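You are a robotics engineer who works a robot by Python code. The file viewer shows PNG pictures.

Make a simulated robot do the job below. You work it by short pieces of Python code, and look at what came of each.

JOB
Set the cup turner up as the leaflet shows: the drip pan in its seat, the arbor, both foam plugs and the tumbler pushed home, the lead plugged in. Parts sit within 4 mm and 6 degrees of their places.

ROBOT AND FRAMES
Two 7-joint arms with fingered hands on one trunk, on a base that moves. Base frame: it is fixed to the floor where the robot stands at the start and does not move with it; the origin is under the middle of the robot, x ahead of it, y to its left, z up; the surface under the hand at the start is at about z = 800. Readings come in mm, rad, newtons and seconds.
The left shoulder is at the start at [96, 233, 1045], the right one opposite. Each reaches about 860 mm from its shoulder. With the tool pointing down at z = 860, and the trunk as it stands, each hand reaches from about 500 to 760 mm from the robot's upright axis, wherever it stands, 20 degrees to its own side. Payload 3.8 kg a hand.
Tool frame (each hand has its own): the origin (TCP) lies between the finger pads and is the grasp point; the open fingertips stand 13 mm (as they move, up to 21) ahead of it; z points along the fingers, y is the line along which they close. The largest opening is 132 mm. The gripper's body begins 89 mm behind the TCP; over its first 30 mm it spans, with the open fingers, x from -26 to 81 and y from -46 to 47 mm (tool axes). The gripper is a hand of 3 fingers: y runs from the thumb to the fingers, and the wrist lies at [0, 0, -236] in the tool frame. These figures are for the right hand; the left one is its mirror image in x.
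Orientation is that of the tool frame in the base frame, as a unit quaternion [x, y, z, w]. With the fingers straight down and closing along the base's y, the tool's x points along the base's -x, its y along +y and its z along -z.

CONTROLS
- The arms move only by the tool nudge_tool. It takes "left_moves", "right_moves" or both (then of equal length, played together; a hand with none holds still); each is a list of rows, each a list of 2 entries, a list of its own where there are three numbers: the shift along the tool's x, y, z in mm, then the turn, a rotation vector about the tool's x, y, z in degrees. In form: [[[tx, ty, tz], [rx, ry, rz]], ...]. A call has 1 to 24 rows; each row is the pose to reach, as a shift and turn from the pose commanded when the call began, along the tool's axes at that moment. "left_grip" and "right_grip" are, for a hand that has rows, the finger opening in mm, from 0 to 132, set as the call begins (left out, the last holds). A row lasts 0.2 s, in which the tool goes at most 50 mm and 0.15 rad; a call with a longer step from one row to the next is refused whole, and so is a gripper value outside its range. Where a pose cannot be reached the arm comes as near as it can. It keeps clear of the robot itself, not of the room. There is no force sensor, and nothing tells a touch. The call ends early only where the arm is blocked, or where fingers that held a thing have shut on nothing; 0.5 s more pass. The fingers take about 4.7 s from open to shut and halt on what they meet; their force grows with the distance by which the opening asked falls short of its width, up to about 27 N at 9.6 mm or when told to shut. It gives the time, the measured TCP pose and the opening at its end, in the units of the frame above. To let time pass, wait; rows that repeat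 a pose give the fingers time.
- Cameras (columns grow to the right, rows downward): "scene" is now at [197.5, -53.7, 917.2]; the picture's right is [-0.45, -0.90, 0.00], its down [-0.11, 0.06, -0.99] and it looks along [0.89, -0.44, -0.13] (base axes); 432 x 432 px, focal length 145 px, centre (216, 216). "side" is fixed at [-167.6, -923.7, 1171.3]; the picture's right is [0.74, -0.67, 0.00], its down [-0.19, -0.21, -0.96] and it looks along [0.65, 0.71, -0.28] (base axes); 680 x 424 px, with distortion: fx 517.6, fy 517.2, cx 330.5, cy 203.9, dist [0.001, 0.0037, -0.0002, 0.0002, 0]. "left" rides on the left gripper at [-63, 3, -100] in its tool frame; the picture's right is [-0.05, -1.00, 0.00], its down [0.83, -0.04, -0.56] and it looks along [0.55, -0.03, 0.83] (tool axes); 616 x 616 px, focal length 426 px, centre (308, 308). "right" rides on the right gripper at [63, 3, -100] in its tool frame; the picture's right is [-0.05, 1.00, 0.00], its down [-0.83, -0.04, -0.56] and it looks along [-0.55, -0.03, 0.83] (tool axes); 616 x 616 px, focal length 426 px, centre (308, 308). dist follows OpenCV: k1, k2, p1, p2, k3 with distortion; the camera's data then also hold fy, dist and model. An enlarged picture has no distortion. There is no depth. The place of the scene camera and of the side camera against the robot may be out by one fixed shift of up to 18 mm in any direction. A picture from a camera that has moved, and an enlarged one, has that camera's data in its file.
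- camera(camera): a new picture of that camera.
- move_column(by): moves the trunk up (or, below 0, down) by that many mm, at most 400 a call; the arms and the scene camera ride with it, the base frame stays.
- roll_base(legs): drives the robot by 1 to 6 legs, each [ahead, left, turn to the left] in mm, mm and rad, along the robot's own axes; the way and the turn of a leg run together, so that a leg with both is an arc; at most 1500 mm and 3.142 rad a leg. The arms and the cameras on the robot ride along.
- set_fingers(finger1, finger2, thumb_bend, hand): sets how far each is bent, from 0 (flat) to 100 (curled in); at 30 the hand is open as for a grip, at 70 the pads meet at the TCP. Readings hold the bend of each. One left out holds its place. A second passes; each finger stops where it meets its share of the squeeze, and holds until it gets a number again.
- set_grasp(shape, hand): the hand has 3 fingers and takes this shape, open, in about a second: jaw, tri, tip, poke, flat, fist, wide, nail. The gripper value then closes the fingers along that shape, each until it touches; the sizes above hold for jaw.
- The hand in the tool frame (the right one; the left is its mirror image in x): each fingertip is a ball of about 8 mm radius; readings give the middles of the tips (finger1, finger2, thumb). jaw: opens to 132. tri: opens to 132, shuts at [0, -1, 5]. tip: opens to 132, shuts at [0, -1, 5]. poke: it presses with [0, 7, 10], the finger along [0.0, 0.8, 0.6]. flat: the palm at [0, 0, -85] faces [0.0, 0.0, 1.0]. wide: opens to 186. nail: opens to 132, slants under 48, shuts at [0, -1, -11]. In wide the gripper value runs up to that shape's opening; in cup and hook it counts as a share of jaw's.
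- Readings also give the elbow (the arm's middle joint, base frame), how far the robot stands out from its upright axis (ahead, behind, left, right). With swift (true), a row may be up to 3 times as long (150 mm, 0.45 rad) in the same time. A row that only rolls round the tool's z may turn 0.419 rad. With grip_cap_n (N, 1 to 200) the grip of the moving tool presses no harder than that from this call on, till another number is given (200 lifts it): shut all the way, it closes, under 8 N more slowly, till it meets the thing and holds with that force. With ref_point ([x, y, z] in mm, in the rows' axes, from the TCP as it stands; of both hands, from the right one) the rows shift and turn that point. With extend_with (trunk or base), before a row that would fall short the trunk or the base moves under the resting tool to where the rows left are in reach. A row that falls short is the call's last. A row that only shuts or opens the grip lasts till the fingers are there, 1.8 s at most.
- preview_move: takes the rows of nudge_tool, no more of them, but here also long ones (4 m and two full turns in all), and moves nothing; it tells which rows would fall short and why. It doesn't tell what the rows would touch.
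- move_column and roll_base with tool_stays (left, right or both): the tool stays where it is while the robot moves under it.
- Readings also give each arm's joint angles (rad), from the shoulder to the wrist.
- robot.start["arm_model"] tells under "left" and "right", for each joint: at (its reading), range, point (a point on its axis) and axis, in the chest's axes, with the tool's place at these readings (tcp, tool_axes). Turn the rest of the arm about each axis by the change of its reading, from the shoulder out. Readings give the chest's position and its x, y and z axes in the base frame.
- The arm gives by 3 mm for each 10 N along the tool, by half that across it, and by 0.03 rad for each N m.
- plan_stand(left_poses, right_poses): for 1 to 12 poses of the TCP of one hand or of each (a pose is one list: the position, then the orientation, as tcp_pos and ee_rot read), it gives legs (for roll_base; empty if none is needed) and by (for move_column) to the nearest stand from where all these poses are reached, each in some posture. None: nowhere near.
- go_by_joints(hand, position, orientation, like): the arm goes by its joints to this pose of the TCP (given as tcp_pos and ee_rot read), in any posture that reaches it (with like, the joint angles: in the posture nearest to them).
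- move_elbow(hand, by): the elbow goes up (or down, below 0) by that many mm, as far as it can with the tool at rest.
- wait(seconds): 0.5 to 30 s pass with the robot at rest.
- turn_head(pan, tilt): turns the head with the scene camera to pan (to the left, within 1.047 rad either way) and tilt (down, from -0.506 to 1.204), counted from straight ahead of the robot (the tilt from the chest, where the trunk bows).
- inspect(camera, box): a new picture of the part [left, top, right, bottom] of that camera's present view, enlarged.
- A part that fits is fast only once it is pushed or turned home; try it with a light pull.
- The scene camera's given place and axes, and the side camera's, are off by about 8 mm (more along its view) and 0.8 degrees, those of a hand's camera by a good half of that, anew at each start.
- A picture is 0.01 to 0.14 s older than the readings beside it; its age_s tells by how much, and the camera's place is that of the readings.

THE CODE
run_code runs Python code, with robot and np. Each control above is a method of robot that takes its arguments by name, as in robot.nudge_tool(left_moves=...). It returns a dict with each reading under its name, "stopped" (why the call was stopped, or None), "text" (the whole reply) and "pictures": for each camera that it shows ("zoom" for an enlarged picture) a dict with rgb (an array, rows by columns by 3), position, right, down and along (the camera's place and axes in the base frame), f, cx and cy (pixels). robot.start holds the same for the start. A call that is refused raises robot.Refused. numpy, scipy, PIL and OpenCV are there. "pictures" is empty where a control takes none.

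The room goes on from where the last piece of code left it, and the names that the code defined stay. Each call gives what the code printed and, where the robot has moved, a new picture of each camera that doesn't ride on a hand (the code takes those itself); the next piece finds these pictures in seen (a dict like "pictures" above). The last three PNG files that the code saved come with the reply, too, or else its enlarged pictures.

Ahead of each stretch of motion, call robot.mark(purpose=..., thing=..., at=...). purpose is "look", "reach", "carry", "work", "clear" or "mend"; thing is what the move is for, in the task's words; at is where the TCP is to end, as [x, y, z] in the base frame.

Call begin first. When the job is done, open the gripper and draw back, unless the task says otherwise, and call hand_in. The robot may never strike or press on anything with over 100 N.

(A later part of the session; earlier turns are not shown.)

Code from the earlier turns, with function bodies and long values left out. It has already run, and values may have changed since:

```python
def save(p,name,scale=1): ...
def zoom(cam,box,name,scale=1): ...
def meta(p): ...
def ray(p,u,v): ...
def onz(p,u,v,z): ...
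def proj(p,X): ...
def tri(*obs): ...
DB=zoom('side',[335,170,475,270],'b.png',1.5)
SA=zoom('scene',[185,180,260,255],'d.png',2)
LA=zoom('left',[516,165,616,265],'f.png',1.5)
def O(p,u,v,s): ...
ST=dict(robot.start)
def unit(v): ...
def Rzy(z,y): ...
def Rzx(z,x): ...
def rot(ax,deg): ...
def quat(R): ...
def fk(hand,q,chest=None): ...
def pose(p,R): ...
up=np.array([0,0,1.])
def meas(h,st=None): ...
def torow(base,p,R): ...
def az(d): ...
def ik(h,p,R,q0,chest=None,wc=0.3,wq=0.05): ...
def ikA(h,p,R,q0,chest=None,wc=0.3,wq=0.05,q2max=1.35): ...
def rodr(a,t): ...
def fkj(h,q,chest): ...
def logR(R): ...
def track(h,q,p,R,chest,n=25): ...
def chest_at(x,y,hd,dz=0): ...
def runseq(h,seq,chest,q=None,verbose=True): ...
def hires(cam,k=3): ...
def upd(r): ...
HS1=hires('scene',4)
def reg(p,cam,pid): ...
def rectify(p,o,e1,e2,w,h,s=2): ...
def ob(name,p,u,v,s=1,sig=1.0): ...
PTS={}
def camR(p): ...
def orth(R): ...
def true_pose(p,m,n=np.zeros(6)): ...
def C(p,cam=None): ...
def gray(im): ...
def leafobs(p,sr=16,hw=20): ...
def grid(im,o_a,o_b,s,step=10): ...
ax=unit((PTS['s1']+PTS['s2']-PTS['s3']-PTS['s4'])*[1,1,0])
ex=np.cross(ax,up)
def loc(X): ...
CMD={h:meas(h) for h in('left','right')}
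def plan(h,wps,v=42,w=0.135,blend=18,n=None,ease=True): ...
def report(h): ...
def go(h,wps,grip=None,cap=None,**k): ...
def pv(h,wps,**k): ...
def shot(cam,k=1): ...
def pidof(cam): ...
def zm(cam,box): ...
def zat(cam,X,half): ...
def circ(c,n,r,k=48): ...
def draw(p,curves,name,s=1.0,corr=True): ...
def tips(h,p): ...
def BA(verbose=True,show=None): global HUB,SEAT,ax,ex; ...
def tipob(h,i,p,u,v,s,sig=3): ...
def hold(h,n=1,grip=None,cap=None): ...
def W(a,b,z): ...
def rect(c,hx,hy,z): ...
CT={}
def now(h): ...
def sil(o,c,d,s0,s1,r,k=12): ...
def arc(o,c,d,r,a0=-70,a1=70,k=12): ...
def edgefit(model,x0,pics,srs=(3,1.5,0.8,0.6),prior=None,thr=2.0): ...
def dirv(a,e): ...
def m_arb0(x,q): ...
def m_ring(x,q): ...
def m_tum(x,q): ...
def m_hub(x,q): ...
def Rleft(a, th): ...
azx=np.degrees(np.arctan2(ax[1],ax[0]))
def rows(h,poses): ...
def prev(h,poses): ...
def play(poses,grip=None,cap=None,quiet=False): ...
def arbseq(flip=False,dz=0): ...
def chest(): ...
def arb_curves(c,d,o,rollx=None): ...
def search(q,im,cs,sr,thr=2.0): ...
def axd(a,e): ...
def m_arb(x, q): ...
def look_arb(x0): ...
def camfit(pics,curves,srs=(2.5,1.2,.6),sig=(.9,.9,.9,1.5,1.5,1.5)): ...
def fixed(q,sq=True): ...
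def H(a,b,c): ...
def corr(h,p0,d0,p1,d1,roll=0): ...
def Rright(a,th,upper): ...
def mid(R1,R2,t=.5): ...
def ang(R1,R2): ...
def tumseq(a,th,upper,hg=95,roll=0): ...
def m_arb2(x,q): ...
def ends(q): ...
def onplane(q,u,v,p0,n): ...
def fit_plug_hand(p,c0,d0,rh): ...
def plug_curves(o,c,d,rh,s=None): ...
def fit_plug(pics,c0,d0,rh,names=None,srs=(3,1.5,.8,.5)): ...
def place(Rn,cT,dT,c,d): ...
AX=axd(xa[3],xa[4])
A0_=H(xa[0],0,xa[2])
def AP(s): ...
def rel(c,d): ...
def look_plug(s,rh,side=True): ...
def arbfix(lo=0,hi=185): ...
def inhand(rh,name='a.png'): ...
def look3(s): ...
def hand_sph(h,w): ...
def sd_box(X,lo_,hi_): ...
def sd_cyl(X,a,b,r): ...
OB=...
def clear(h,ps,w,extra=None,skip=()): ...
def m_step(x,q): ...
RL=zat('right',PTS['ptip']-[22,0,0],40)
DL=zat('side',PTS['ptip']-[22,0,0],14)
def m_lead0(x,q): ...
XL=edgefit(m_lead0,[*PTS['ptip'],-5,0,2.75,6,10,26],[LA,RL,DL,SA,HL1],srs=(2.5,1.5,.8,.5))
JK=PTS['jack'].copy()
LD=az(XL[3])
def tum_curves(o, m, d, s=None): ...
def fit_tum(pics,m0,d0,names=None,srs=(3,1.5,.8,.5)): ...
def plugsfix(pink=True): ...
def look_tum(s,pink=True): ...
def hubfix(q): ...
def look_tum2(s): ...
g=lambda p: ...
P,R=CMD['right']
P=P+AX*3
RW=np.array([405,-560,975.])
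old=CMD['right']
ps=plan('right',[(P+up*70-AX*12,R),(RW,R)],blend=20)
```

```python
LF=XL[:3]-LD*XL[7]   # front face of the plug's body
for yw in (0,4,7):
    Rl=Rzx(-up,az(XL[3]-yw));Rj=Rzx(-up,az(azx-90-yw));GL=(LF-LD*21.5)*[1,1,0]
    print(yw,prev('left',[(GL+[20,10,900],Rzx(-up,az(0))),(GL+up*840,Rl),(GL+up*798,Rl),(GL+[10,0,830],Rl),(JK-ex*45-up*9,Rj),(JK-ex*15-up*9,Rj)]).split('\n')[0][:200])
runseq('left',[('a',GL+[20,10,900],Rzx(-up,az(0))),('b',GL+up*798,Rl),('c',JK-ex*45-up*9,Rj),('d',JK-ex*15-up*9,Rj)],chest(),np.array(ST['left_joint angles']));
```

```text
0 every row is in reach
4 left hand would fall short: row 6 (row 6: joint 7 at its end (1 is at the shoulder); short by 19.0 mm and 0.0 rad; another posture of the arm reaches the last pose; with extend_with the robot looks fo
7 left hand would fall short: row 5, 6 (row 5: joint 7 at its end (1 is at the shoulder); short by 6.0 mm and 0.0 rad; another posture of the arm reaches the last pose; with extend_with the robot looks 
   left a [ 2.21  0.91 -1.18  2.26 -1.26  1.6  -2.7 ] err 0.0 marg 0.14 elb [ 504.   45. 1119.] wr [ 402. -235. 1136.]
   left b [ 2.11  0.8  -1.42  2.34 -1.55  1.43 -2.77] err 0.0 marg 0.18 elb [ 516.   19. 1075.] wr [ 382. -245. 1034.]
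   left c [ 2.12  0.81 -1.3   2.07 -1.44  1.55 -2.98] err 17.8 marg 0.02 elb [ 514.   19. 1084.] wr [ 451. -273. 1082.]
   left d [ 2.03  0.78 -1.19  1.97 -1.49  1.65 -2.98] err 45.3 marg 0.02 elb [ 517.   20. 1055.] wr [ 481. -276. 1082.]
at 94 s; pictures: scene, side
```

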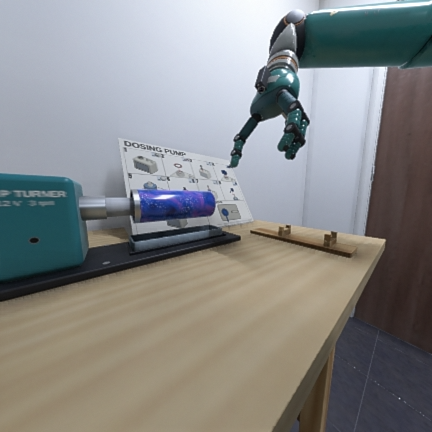

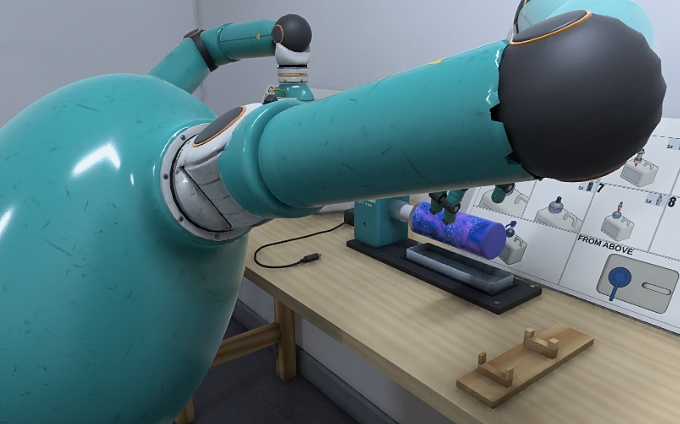

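```python
for yw in (7,12):
  for ro in (-35,-25,-15,15,25,35):
    Rl=Rzx(-up,az(XL[3]-7));Rj=rot(ex,ro)@Rzx(-up,az(azx-90-yw))
    s=[(GL+[20,10,900],Rzx(-up,az(0))),(GL+up*840,Rl),(GL+up*798,Rl),(GL+[10,0,830],Rl),(JK-ex*45+Rj[:,2]*9,Rj),(JK-ex*15+Rj[:,2]*9,Rj)]
    q,o=runseq('left',[('',p,R) for p,R in s],chest(),np.array(ST['left_joint angles']),False)
    print(yw,ro,Rj[:,2],q.round(2),prev('left',s).split('\n')[0][:120])
```

```text
7 -35 [-0.052 -0.571 -0.819] [ 1.7   1.14 -1.01  2.22 -1.55  1.06 -2.98] left hand would fall short: row 5, 6 (row 5: joint 7 at its end (1 is at the shoulder); short by 23.0 mm and 0.192 rad; 
7 -25 [-0.038 -0.421 -0.906] [ 1.81  1.05 -1.06  2.17 -1.55  1.25 -2.98] left hand would fall short: row 5, 6 (row 5: joint 7 at its end (1 is at the shoulder); short by 23.0 mm and 0.14 rad; a
7 -15 [-0.023 -0.258 -0.966] [ 1.9   0.94 -1.1   2.11 -1.54  1.43 -2.98] left hand would fall short: row 5, 6 (row 5: joint 7 at its end (1 is at the shoulder); short by 20.0 mm and 0.07 rad; a
7 15 [ 0.023  0.258 -0.966] [ 2.13  0.62 -1.3   1.82 -1.44  1.83 -2.98] left hand would fall short: row 6 (row 6: joint 6, 7 at its end (1 is at the shoulder); short by 24.0 mm and 0.0 rad; an
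7 25 [ 0.038  0.421 -0.906] [ 2.17  0.52 -1.37  1.7  -1.41  1.94 -2.98] left hand would fall short: row 6 (row 6: joint 6, 7 at its end (1 is at the shoulder); short by 24.0 mm and 0.0 rad; an
7 35 [ 0.052  0.571 -0.819] [ 2.24  0.41 -1.49  1.58 -1.35  1.99 -2.98] left hand would fall short: row 6 (row 6: joint 6, 7 at its end (1 is at the shoulder); short by 32.0 mm and 0.017 rad; 
12 -35 [-0.052 -0.571 -0.819] [ 1.69  1.13 -1.    2.22 -1.56  1.07 -2.98] left hand would fall short: row 5, 6 (row 5: joint 7 at its end (1 is at the shoulder); short by 36.0 mm and 0.314 rad; 
12 -25 [-0.038 -0.421 -0.906] [ 1.8   1.04 -1.04  2.17 -1.55  1.26 -2.98] left hand would fall short: row 5, 6 (row 5: joint 7 at its end (1 is at the shoulder); short by 34.0 mm and 0.209 rad; 
12 -15 [-0.023 -0.258 -0.966] [ 1.88  0.93 -1.08  2.11 -1.54  1.45 -2.98] left hand would fall short: row 5, 6 (row 5: joint 7 at its end (1 is at the shoulder); short by 25.0 mm and 0.105 rad; 
12 15 [ 0.023  0.258 -0.966] [ 2.08  0.61 -1.25  1.82 -1.47  1.88 -2.98] left hand would fall short: row 5, 6 (row 5: joint 7 at its end (1 is at the shoulder); short by 15.0 mm and 0.07 rad; a
12 25 [ 0.038  0.421 -0.906] [ 2.13  0.51 -1.32  1.7  -1.44  1.99 -2.98] left hand would fall short: row 5, 6 (row 5: joint 6, 7 at its end (1 is at the shoulder); short by 12.0 mm and 0.07 rad
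12 35 [ 0.052  0.571 -0.819] [ 2.23  0.41 -1.47  1.57 -1.36  1.99 -2.98] left hand would fall short: row 5, 6 (row 5: joint 6, 7 at its end (1 is at the shoulder); short by 15.0 mm and 0.122 ra
at 94 s; pictures: scene, side
```

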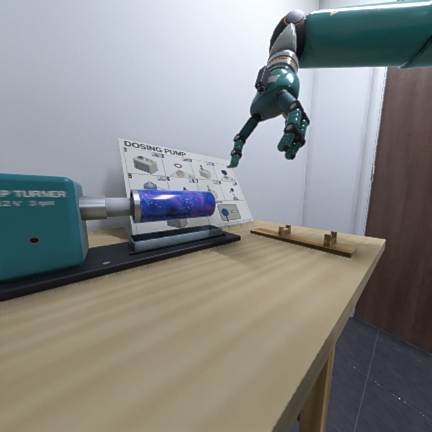

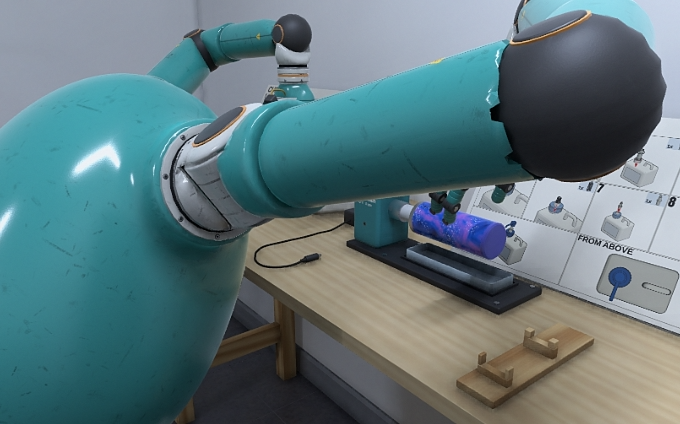

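```python
for yw in (0,7,14):
    Rl=Rzx(-up,az(XL[3]+180+min(yw,7)));Rj=Rzx(-up,az(azx+90+yw))
    s=[(GL+[20,-60,910],mid(CMD['right'][1],Rl,.8)),(GL+up*840,Rl),(GL+up*798,Rl),(GL+[10,0,830],Rl),(JK-ex*45-up*9,Rj),(JK-ex*15-up*9,Rj)]
    print(yw,prev('right',s).split('\n')[0][:200])
runseq('right',[('',p,R) for p,R in s],chest(),np.array(ST['right_joint angles']));
```

```text
0 right hand would fall short: row 2, 3, 4 (row 2: joint 1, 7 at its end (1 is at the shoulder); short by 32.0 mm and 0.105 rad; another posture of the arm reaches the last pose; with extend_with the ro
7 every row is in reach
14 every row is in reach
   right  [ 2.45  0.96 -1.43  2.25 -1.22  1.35  2.89] err 0.0 marg 0.11 elb [ 382. -616. 1183.] wr [ 390. -319. 1146.]
   right  [ 2.95  0.5  -2.1   2.15 -0.87  0.7   2.98] err 19.4 marg 0.02 elb [ 348. -450. 1285.] wr [ 384. -247. 1068.]
   right  [ 2.95  0.37 -2.22  2.15 -0.86  0.52  2.98] err 22.1 marg 0.02 elb [ 351. -410. 1274.] wr [ 383. -247. 1025.]
   right  [ 2.95  0.48 -2.13  2.13 -0.88  0.68  2.98] err 9.0 marg 0.02 elb [ 349. -444. 1283.] wr [ 392. -245. 1064.]
   right  [ 2.65  0.71 -1.89  2.01 -1.12  1.05  2.87] err 0.0 marg 0.03 elb [ 393. -533. 1220.] wr [ 451. -273. 1082.]
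   right  [ 2.48  0.74 -1.72  1.91 -1.22  1.22  2.84] err 0.0 marg 0.13 elb [ 412. -551. 1176.] wr [ 480. -276. 1082.]
at 94 s; pictures: scene, side
```

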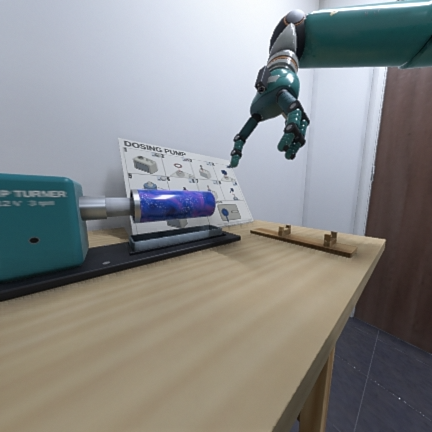

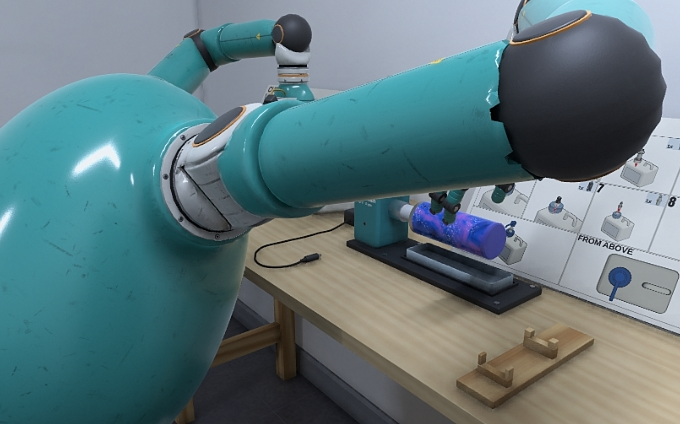

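```python
Rl=Rzx(-up,az(XL[3]+180+7));Rj=Rzx(-up,az(azx+90+7));GL=(LF-LD*21.5)*[1,1,0]
w=[(np.array([405,-190,915.]),Rzx(-up,az(100))),(GL+up*862,Rl),(GL+up*835,Rl)]
ps=plan('left',w,w=0.143);clear('left',ps,100)
t=prev('left',ps[::2]+[(GL+up*798,Rl),(GL+[5,0,845],Rl),(JK-ex*45-up*9,Rj),(JK-ex*15-up*9,Rj)]).split('\n')[0];print(len(ps),t)
if t.startswith('every'):
    robot.mark(purpose='reach',thing='lead plug',at=list(GL+up*799))
    r=upd(robot.set_grasp(shape='nail',hand='left'));print(r['left_fingertips'],r['left_gripper_width'],r['stopped'])
    play({'left':ps},{'left':24})
    print(ST['left_fingertips'],ST['left_bend'])
    Ll=shot('left',2);draw(Ll,m_lead0(XL,C(Ll))+tips('left',Ll),'a.png',.7)
    z=zat('side',GL+up*830,35);draw(z,tips('left',z),'b.png',1.4)
    z=zat('right',GL+up*840,70);draw(z,tips('left',z),'c.png',1.2)
```

```text
{'table': (22, 21), 'motor': (34, 21), 'plate': (89, 21), 'pan': (124, 21), 'arbor': (98, 21), 'yel': (138, 20), 'tumb': (127, 21), 'leaf': (957, 0), 'pink': (201, 20)}
22 every row is in reach
[[-11.6, 73.0, 5.7], [12.7, 71.6, 5.5], [-0.5, -74.0, 5.2]] 130.9 None
left at [ 382.2 -245.6  833.4] off [ 0.6 -0.7 -1.6] rot off deg [-0.11 -0.12  0.19] w 23.3 q [2.604, 0.829, -1.801, 2.33, -1.288, 1.056, 0.503] t 100.2
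[[-11.6, 20.0, -10.8], [12.2, 19.8, -10.7], [0.5, -21.0, -11.5]] [68.0, 68.0, 52.0]
at 100 s; pictures: scene, side, a.png, b.png, c.png
```

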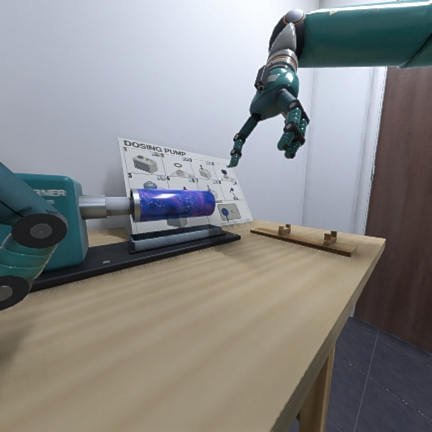

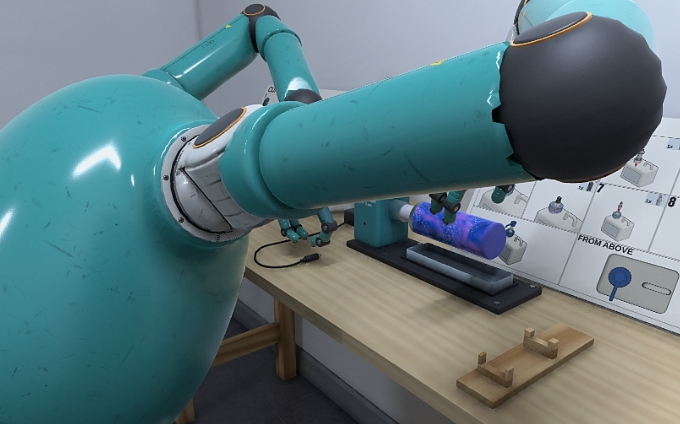

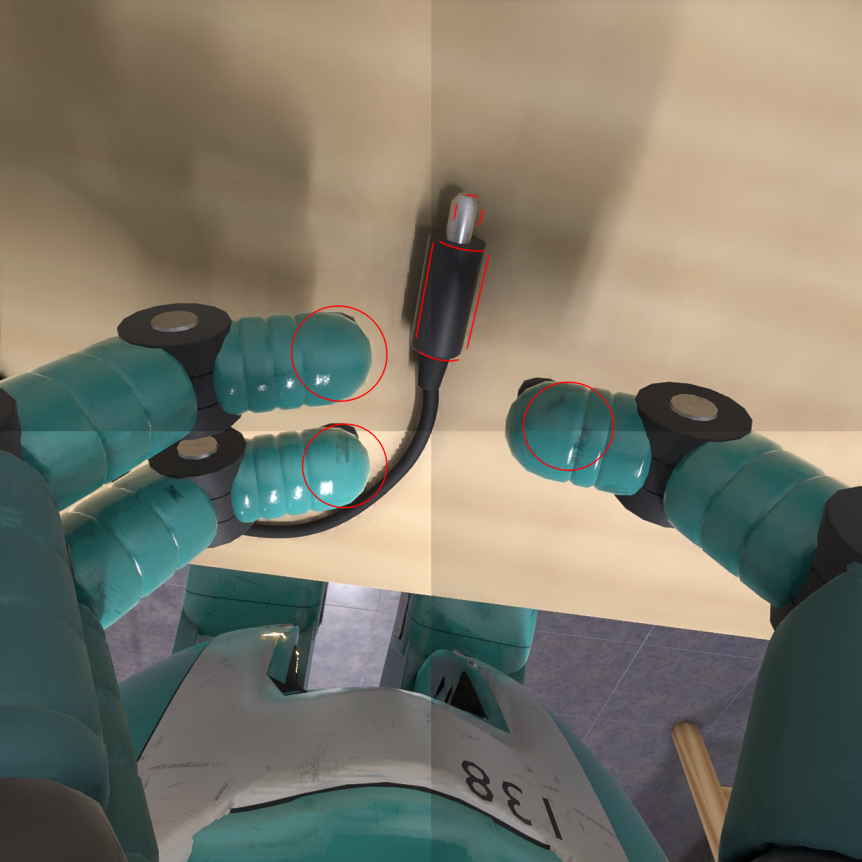

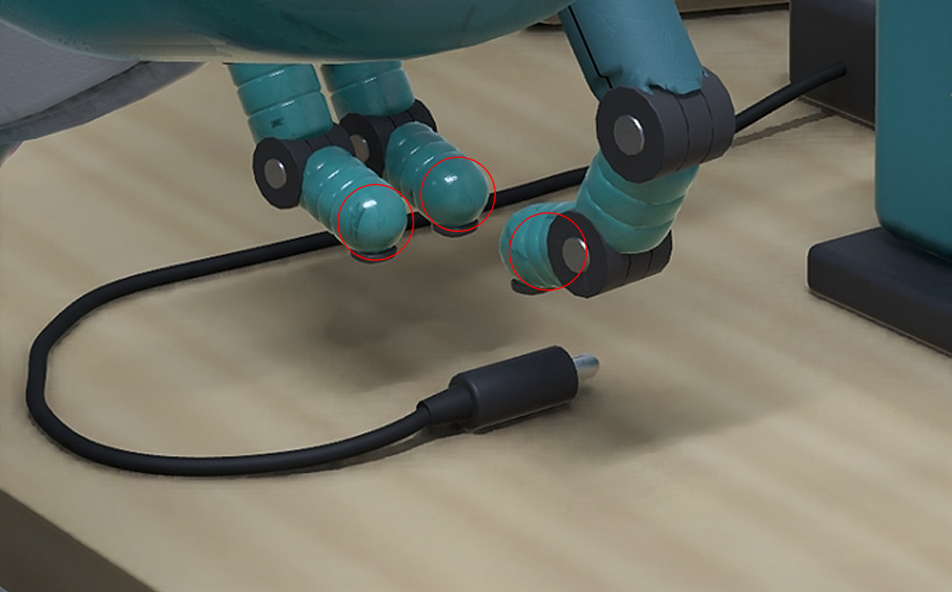

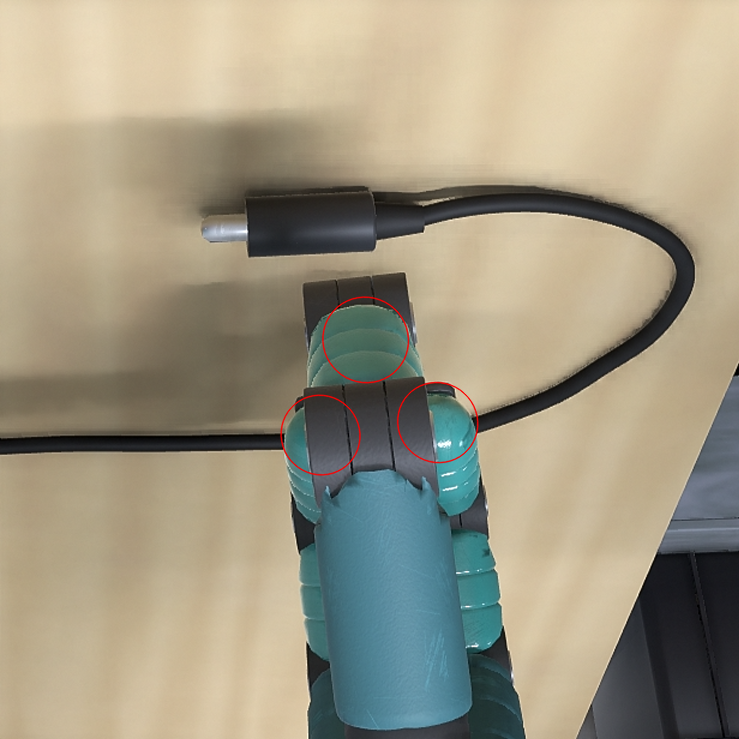

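```python
GL=(LF-LD*19.9)*[1,1,0]+[-0.1,-1.2,0]
robot.mark(purpose='reach',thing='lead plug',at=list(GL+up*798.5))
play({'left':[(GL+up*z_,Rl) for z_ in(824,811,802.5,798.5)]})
z=zat('side',GL+up*812,24);save(z,'a.png',1.3)
hold('left',1,grip=0,cap=5)
print(ST['left_fingertips'],ST['left_bend'])
Ll2=zat('left',GL+up*806,150);draw(Ll2,m_lead0(XL,C(Ll2)),'b.png',1.3)
z=zat('side',GL+up*812,24);save(z,'c.png',1.3)
```

```text
left at [ 383.7 -245.1  796.8] off [ 0.6  1.1 -1.7] rot off deg [-0.11 -0.12 -0.04] w 23.3 q [2.545, 0.773, -1.869, 2.325, -1.41, 0.997, 0.56] t 101.4
left at [ 383.8 -245.3  797.1] off [ 0.7  0.9 -1.4] rot off deg [-0.11 -0.12 -0.04] w 7.1 q [2.545, 0.773, -1.869, 2.325, -1.41, 0.997, 0.56] t 102.9
[[-12.0, 9.9, -10.5], [12.1, 11.0, -11.3], [0.4, -14.2, -12.3]] [73.0, 73.0, 57.0]
at 103 s; pictures: scene, side, a.png, b.png, c.png
```

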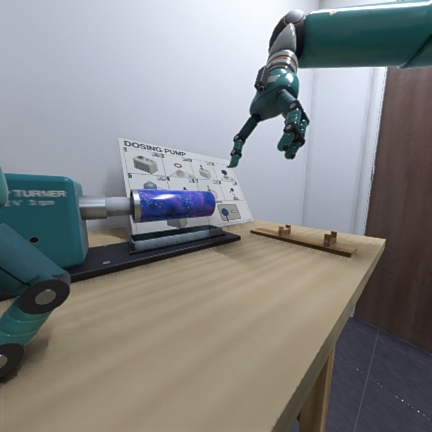

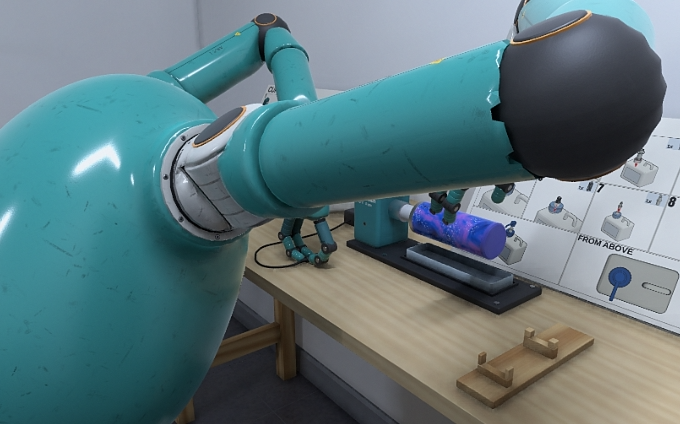

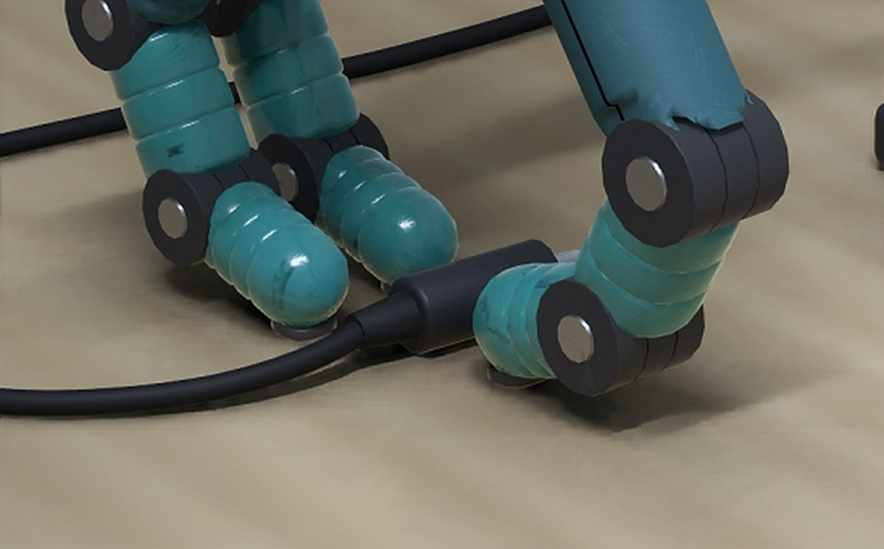

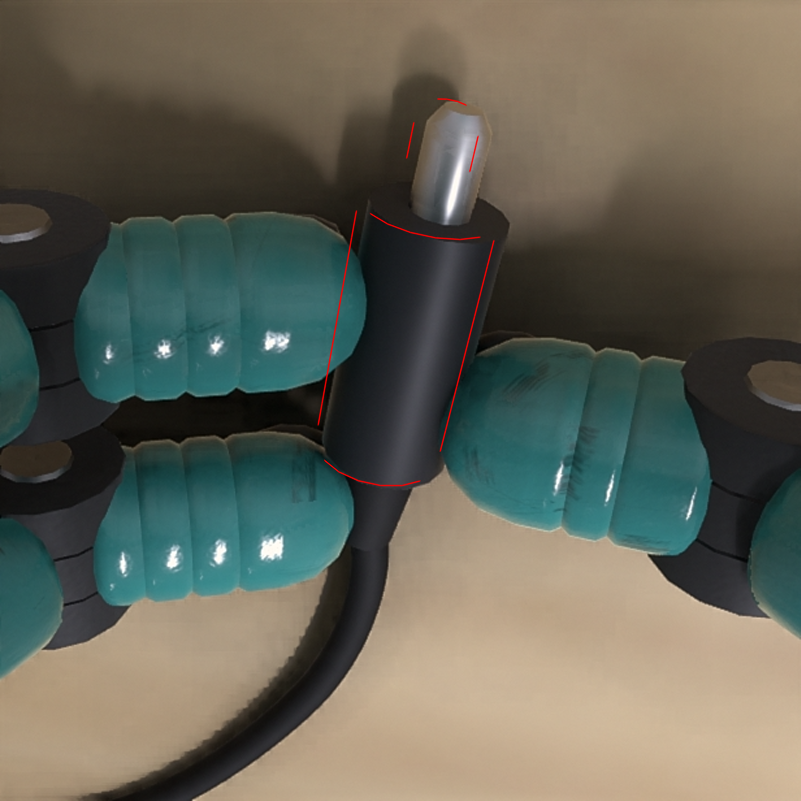

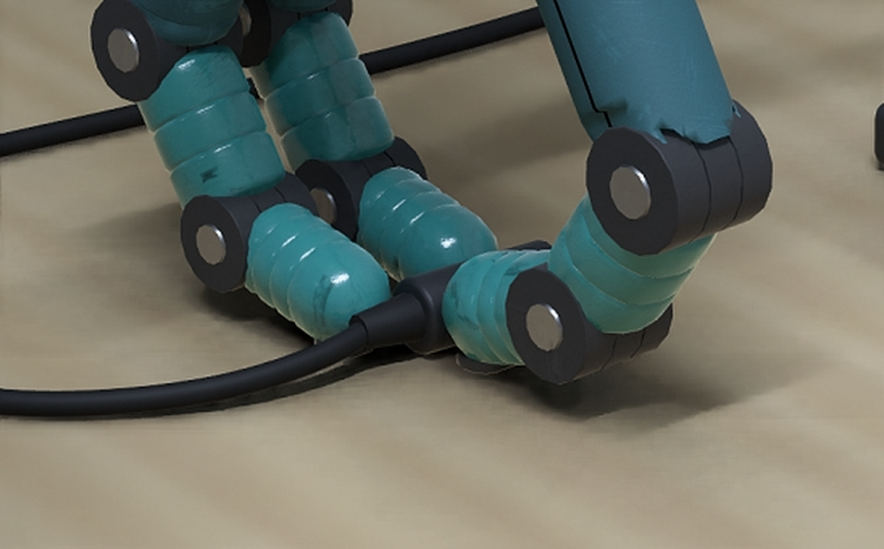

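```python
robot.mark(purpose='carry',thing='lead plug',at=list(JK-ex*36-up*9))
play({'left':[(GL+up*z_,Rl) for z_ in(806,814,822,832,843)]})
def lead_curves(q,t,d):
    o=q['position'];cs=sil(o,t,-d,10.5,34,6.2,12)
    if q['cam']!='scene': cs+=sil(o,t,-d,2.2,6.5,2.76,6)+[arc(o,t-d*9.15,d,6.2,-50,50,8),arc(o,t-d*35,d,6.1,-50,50,8),arc(o,t,d,1.6,130,230,4) if q['cam']=='left' else arc(o,t,d,1.6,-50,50,4)]
    else: cs+=[arc(o,t-d*9.15,d,6.2,-80,80,12),arc(o,t-d*35,d,6.1,100,260,12)]
    return cs
def fit_lead(pics,t0,d0,names=None,srs=(2,1,.5,.35)):
    a=unit(np.cross(d0,up));b=np.cross(d0,a)
    m=lambda x,q:lead_curves(q,x[:3],unit(d0+a*np.radians(x[3])+b*np.radians(x[4])))
    x=edgefit(m,[*t0,0,0],pics,srs=srs)
    for p,n in zip(pics,names or []): draw(p,m(x,C(p)),n,800/p['rgb'].shape[1])
    return x[:3],unit(d0+a*np.radians(x[3])+b*np.radians(x[4]))
def handpic():
    L=zm('left',[165,130,465,430]);P,R=meas('left');L['position']=P+R@np.array([-63,3,-100.]);Rc=R@CT['left'][1];L.update(right=Rc[:,0],down=Rc[:,1],along=Rc[:,2],pid='none');return L
P,R=meas('left');t0=XL[:3]+P-[383.8,-245.3,797.1]
L=handpic();t,d=fit_lead([L],t0,LD,['a.png']);tT=R.T@(t-P);dL=R.T@d;print(t,d,tT,dL)
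for cam,n,hf in(('side','b.png',24),('right','c.png',45)):
    z=zat(cam,t-d*18,hf);draw(z,lead_curves(C(z),t,d),n,1.3)
```

```text
left at [ 383.6 -245.   843.9] off [0.5 1.2 0.9] rot off deg [-0.23 -0.12 -0.04] w 6.8 q [2.628, 0.841, -1.798, 2.321, -1.251, 1.061, 0.475] t 104.3
fit n 50 med 0.06 inl 0.96
[ 412.035 -248.295  850.053] [ 0.994 -0.097 -0.058] [-28.274  -4.567  -6.081] [-0.988 -0.14   0.06 ]
at 104 s; pictures: scene, side, a.png, b.png, c.png
```

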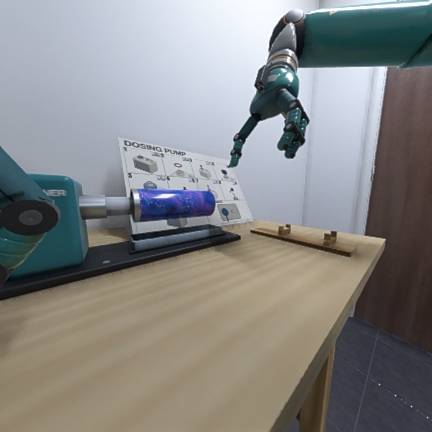

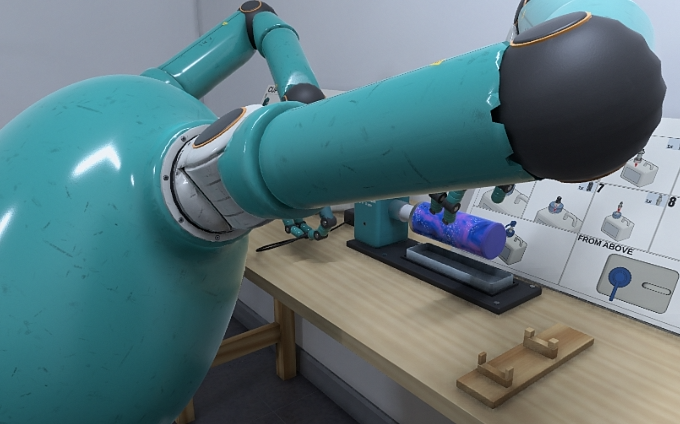

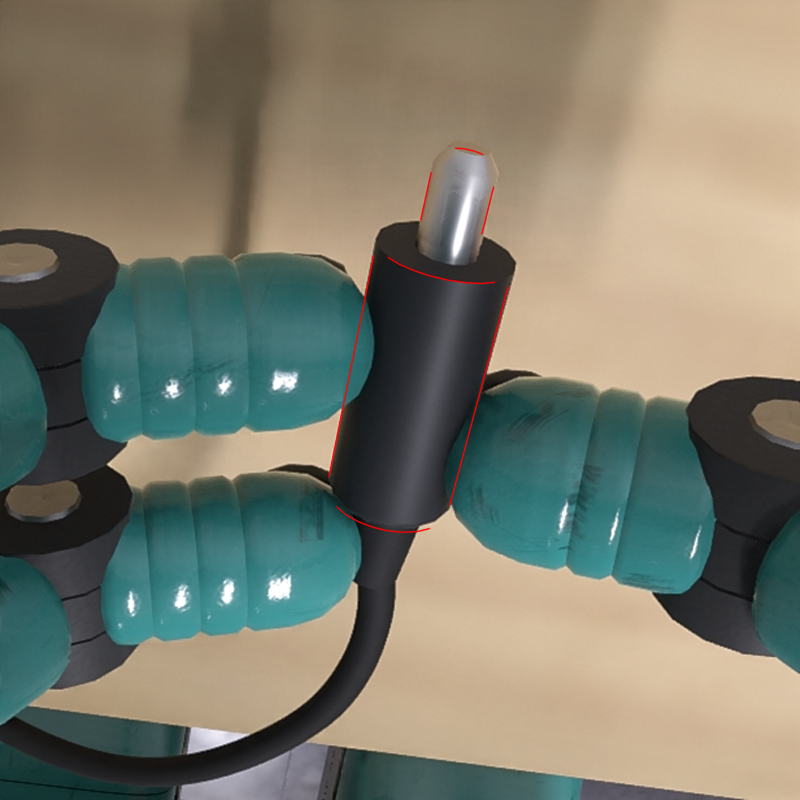

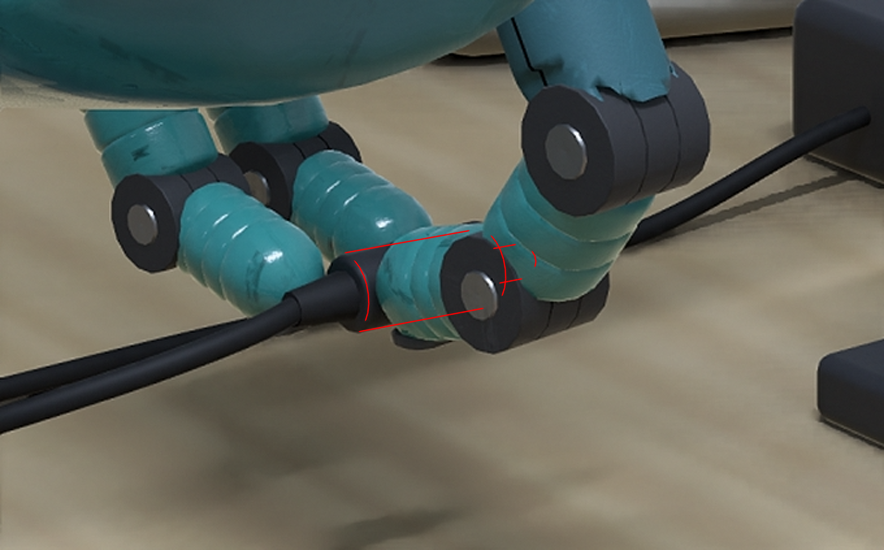

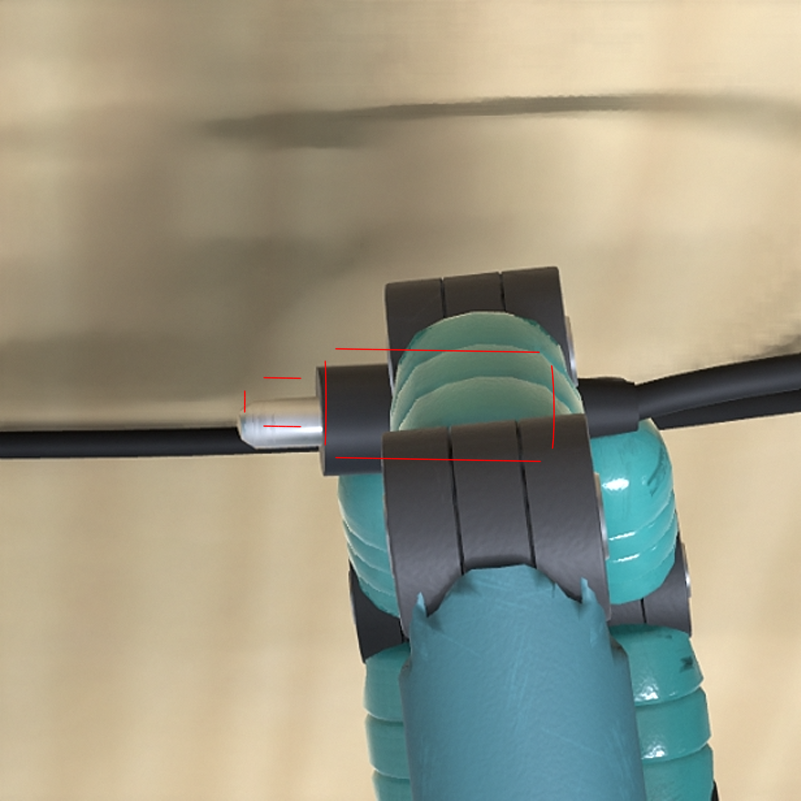

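```python
Zr=zat('right',t-d*18,45);Zd=zat('side',t-d*18,24)
R1_=shot('right',3);camfit([R1_],lambda q:[arc(q['position'],PTS[k],up,4,0,360,16) for k in('s1','s3')])
t,d=fit_lead([L,Zr,Zd],t+up*2.5,LD);tT=R.T@(t-P);dL=R.T@d;print(t,d,tT,dL)
# the jack, once more, from the scene and side cameras
S1_=zat('scene',W(0,-20,860),90);SJ=zat('scene',JK,20);DJ=zat('side',JK,10)
tg=corr('left',t,d,JK-ex*14,ex);print(tg[0],ang(tg[1],Rl))
robot.mark(purpose='carry',thing='lead plug',at=list(tg[0]))
ps=plan('left',[tg],v=20);clear('left',ps,10)
play({'left':ps},{'left':0},cap=16)
P,R=meas('left');t0=P+R@tT;d0=R@dL
L=handpic();draw(L,lead_curves(C(L),t0,d0),'a.png',1.3)
for cam,n,hf in(('scene','b.png',36),('right','c.png',45)):
    z=zat(cam,JK-ex*20,hf);draw(z,lead_curves(C(z),t0,d0)+[circ(JK,ex,3.5)],n,800/z['rgb'].shape[0])
```

```text
cam right@104.3 [-1.3  0.5 -0.6  0.3  0.9 -1.1] n 32 med 0.03
fit n 116 med 0.09 inl 0.97
[ 411.823 -247.858  853.136] [ 0.996 -0.081  0.049] [-28.088  -4.133  -9.165] [-0.991 -0.125 -0.046]
[ 452.31  -274.008  846.326] 2.8421844762023882
{'table': (30, 0), 'motor': (15, 4), 'plate': (27, 4), 'pan': (77, 4), 'arbor': (48, 4), 'yel': (80, 4), 'tumb': (66, 4), 'leaf': (957, 0), 'pink': (162, 4)}
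left at [ 453.2 -275.   846.6] off [ 0.9 -1.   0.3] rot off deg [-0.2  -0.03  0.05] w 4.6 q [2.541, 0.82, -1.792, 2.023, -1.152, 1.152, 0.173] t 105.7
at 107 s; pictures: scene, side, a.png, b.png, c.png
```

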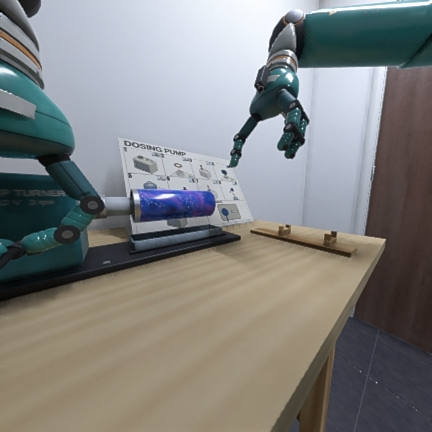

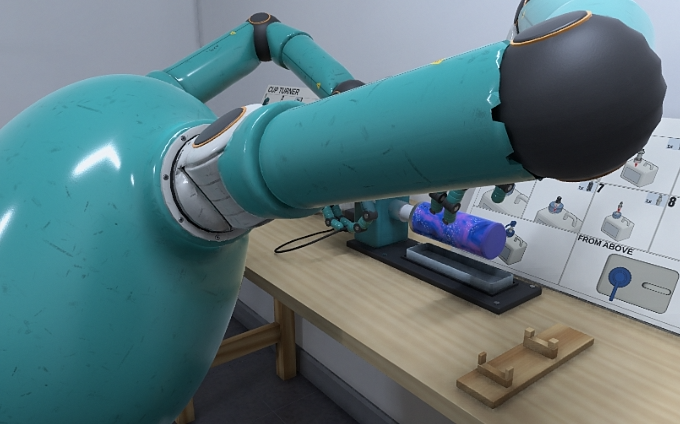

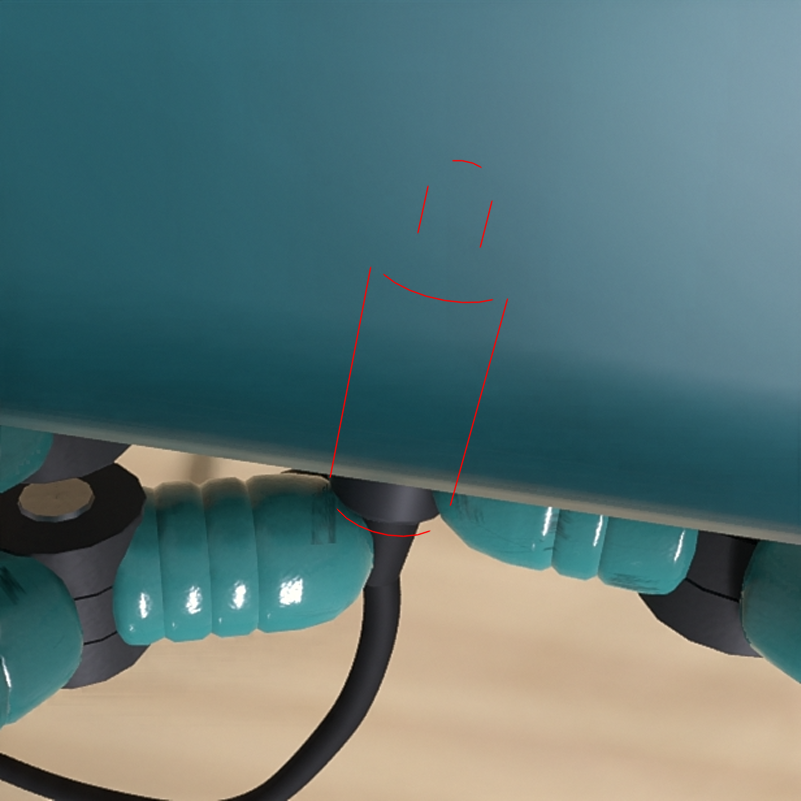

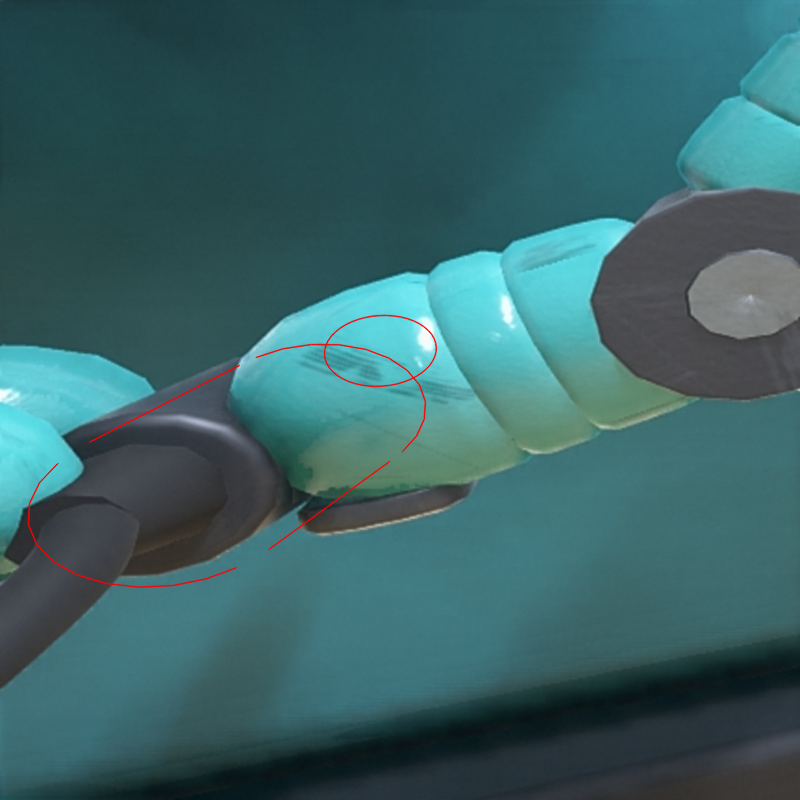

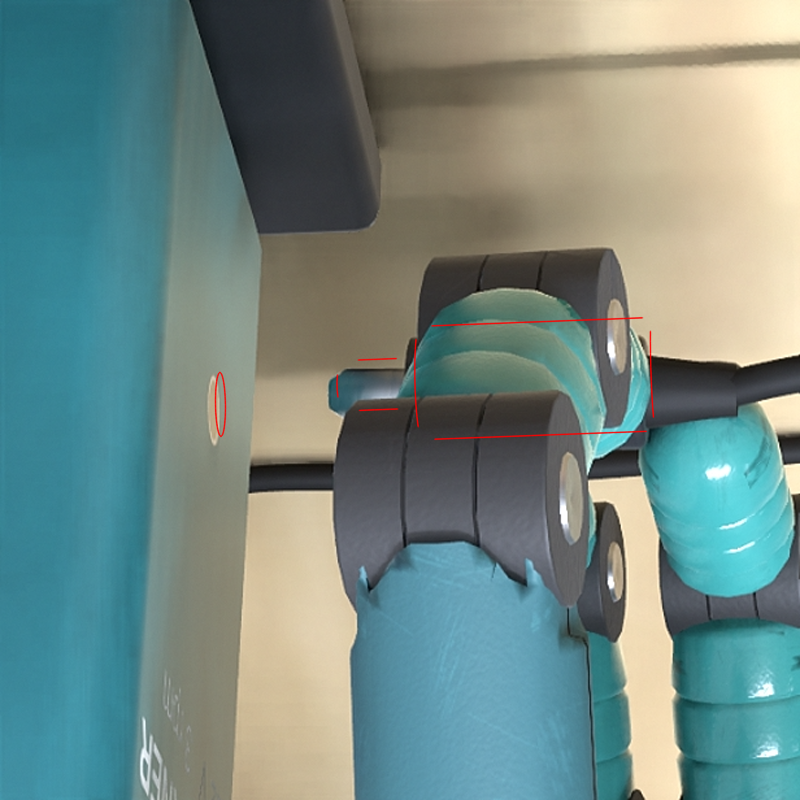

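```python
def cone(o,t,d,s0,s1,r0,r1,k=8):
    a=sil(o,t,-d,s0,s1,r0,k);b=sil(o,t,-d,s0,s1,r1,k);u=np.linspace(0,1,k)[:,None];return [a[i]*(1-u)+b[i]*u for i in(0,1)]
def m_rel(x,q):
    o=q['position'];d=dirv(XL[3],0);t=XL[:3]+[0,x[3],x[4]];return cone(o,t,d,37.5,43.5,x[0],x[1])+[arc(o,t-d*x[2],d,x[1]-.1,-50,50,8)]
xr=edgefit(m_rel,[3.5,2.8,45,0,0],[LA,RL,DL],srs=(1,.5,.35));print(xr)
def motorfix(q):
    o=q['position'];cs=[]
    if q['cam']=='scene': cs=[arc(o,PTS[k],up,4,95,265,8) for k in('s1','s3')]+[np.array([W(-33.3,s,812.4) for s in np.linspace(-30,-210,14)])]+sil(o,A0_,-AX,3,25,15)+[arc(o,AP(35.4),AX,29.13,-80,80)]
    if q['cam']=='right': cs=[circ(JK,ex,3.55,24)]+[arc(o,PTS[k],up,4,0,360,16) for k in('s1',)]
    return cs
def m_jk(x,q): return [circ(x[:3],ex,x[3],24)]
print('jack',edgefit(m_jk,[*JK,3.05],[SA,HS1,DJ,DB],srs=(.35,.3)),JK)
def lead2(q,t,d):
    o=q['position'];c=q['cam'];cs=[]
    if c=='right': cs=sil(o,t,-d,2.0,6,2.76,8)+[arc(o,t,d,1.6,130,230,5)]+cone(o,t,d,37.5,43.5,xr[0],xr[1])+[arc(o,t-d*xr[2],d,xr[1]-.1,-50,50,6)]
    if c=='side': cs=cone(o,t,d,39,43.5,xr[0]-.15,xr[1])+[arc(o,t-d*34.7,d,6.0,100,260,14)]
    if c=='scene': cs=sil(o,t,-d,14,34,6.2,12)+[arc(o,t-d*34.6,d,6.1,100,260,16)]
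    return cs
def look_lead(t0,d0):
    S1_=zat('scene',W(0,-40,860),110);S2_=zat('scene',JK-ex*30,36);R1_=shot('right',3);R2_=zat('right',JK-ex*20,45);D2_=zat('side',t0-d0*30,18)
    camfit([S1_],motorfix);camfit([R1_,R2_],motorfix,srs=(1.6,.8,.4))
    m=lambda x,q:lead2(q,JK+ex*x[0]+ax*x[1]+up*x[2],unit(ex+ax*np.radians(x[3])+up*np.radians(x[4])))
    v=t0-JK;x=edgefit(m,[v@ex,v@ax,v[2],np.degrees(d0@ax),np.degrees(d0[2])],[S2_,R2_,D2_],srs=(1.5,.8,.5,.35),prior=[5,5,5,.3,1])
    print('pin tip ex,ax,z,yaw,pitch',x)
    for p,n in((S2_,'a.png'),(R2_,'b.png'),(D2_,'c.png')): draw(p,m(x,C(p))+[circ(JK,ex,3.55)],n,860/p['rgb'].shape[1])
    return x
xl=look_lead(t0,d0)
```

```text
fit n 69 med 0.03 inl 1.0
[ 3.623  2.934 45.269 -0.023  0.085]
fit n 100 med 0.09 inl 1.0
jack [ 495.155 -277.181  855.021    3.105] [ 495.45  -277.26   855.048]
cam scene@105.7 [ 1.  -0.2 -0.3 -0.6  0.1  0.6] n 65 med 0.15
cam right@105.7 [-0.6  0.1 -0.4 -0.3  0.5  0.3] n 66 med 0.13
fit n 86 med 0.07 inl 1.0
pin tip ex,ax,z,yaw,pitch [-13.149  -2.464  -0.038  -2.267  -0.637]
at 107 s; pictures: a.png, b.png, c.png
```

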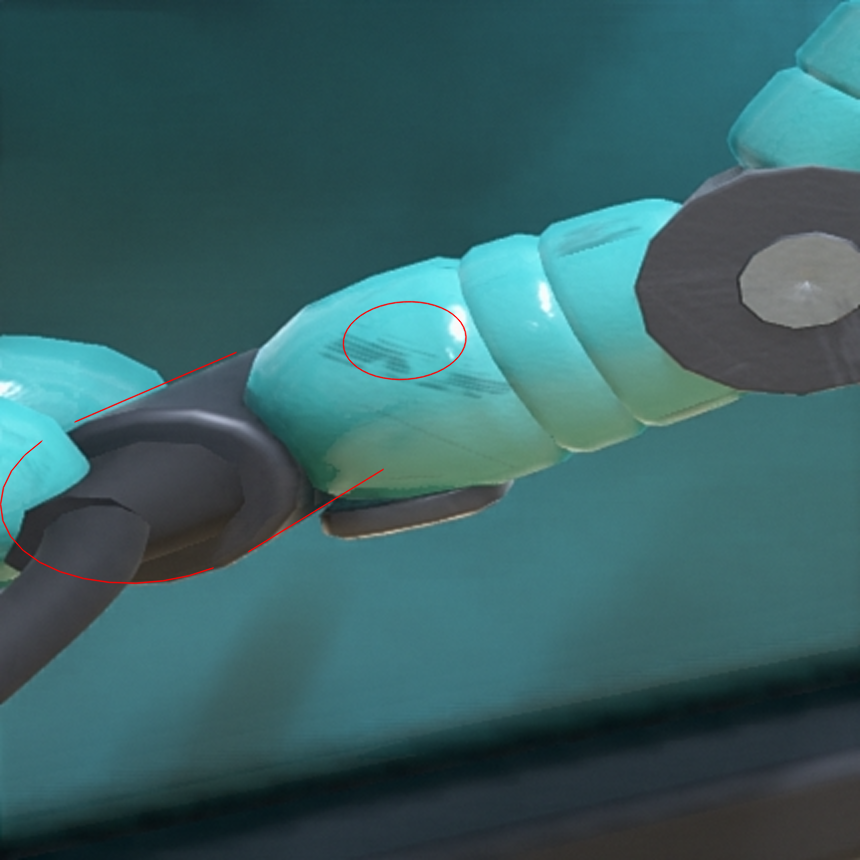

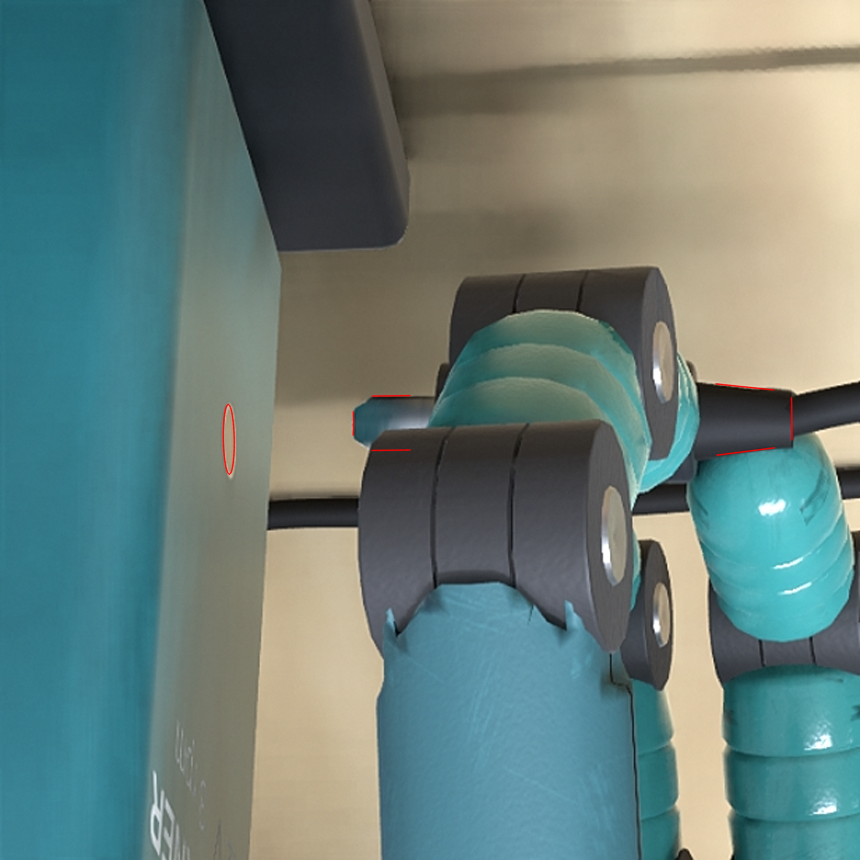

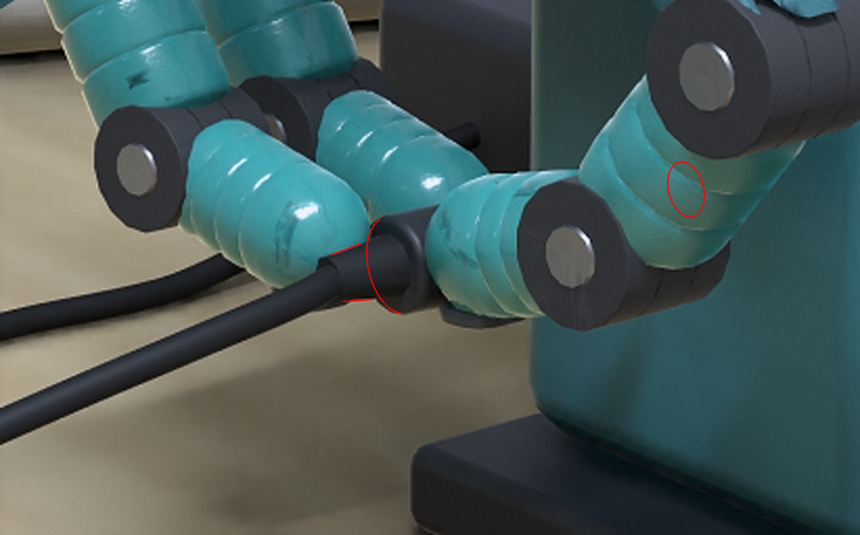

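```python
def gam(p,g=0.6):
    q=dict(p);q['rgb']=(255*(np.asarray(p['rgb'])/255.)**g).astype(np.uint8);return q
def ldx(x): return JK+ex*x[0]+ax*x[1]+up*x[2],unit(ex+ax*np.radians(x[3])+up*np.radians(x[4]))
def lead_all(q,t,d):
    o=q['position'];return sil(o,t,-d,9.2,34.3,6.2)+[circ(t-d*34.3,d,6.2),circ(t-d*35.1,d,3.9),circ(t-d*45.25,d,2.75)]+cone(o,t,d,35.1,45.25,3.9,2.75)
tt,dd=ldx(xl)
S3_=gam(zat('scene',tt-dd*33,17));L3_=gam(zat('left',tt-dd*38,50));D3_=gam(zat('side',tt-dd*36,9))
save(S3_,'a.png',2);save(L3_,'b.png',1.4);draw(S3_,lead_all(C(S3_),tt,dd),'c.png',2)
```

```text
at 107 s; pictures: a.png, b.png, c.png
```

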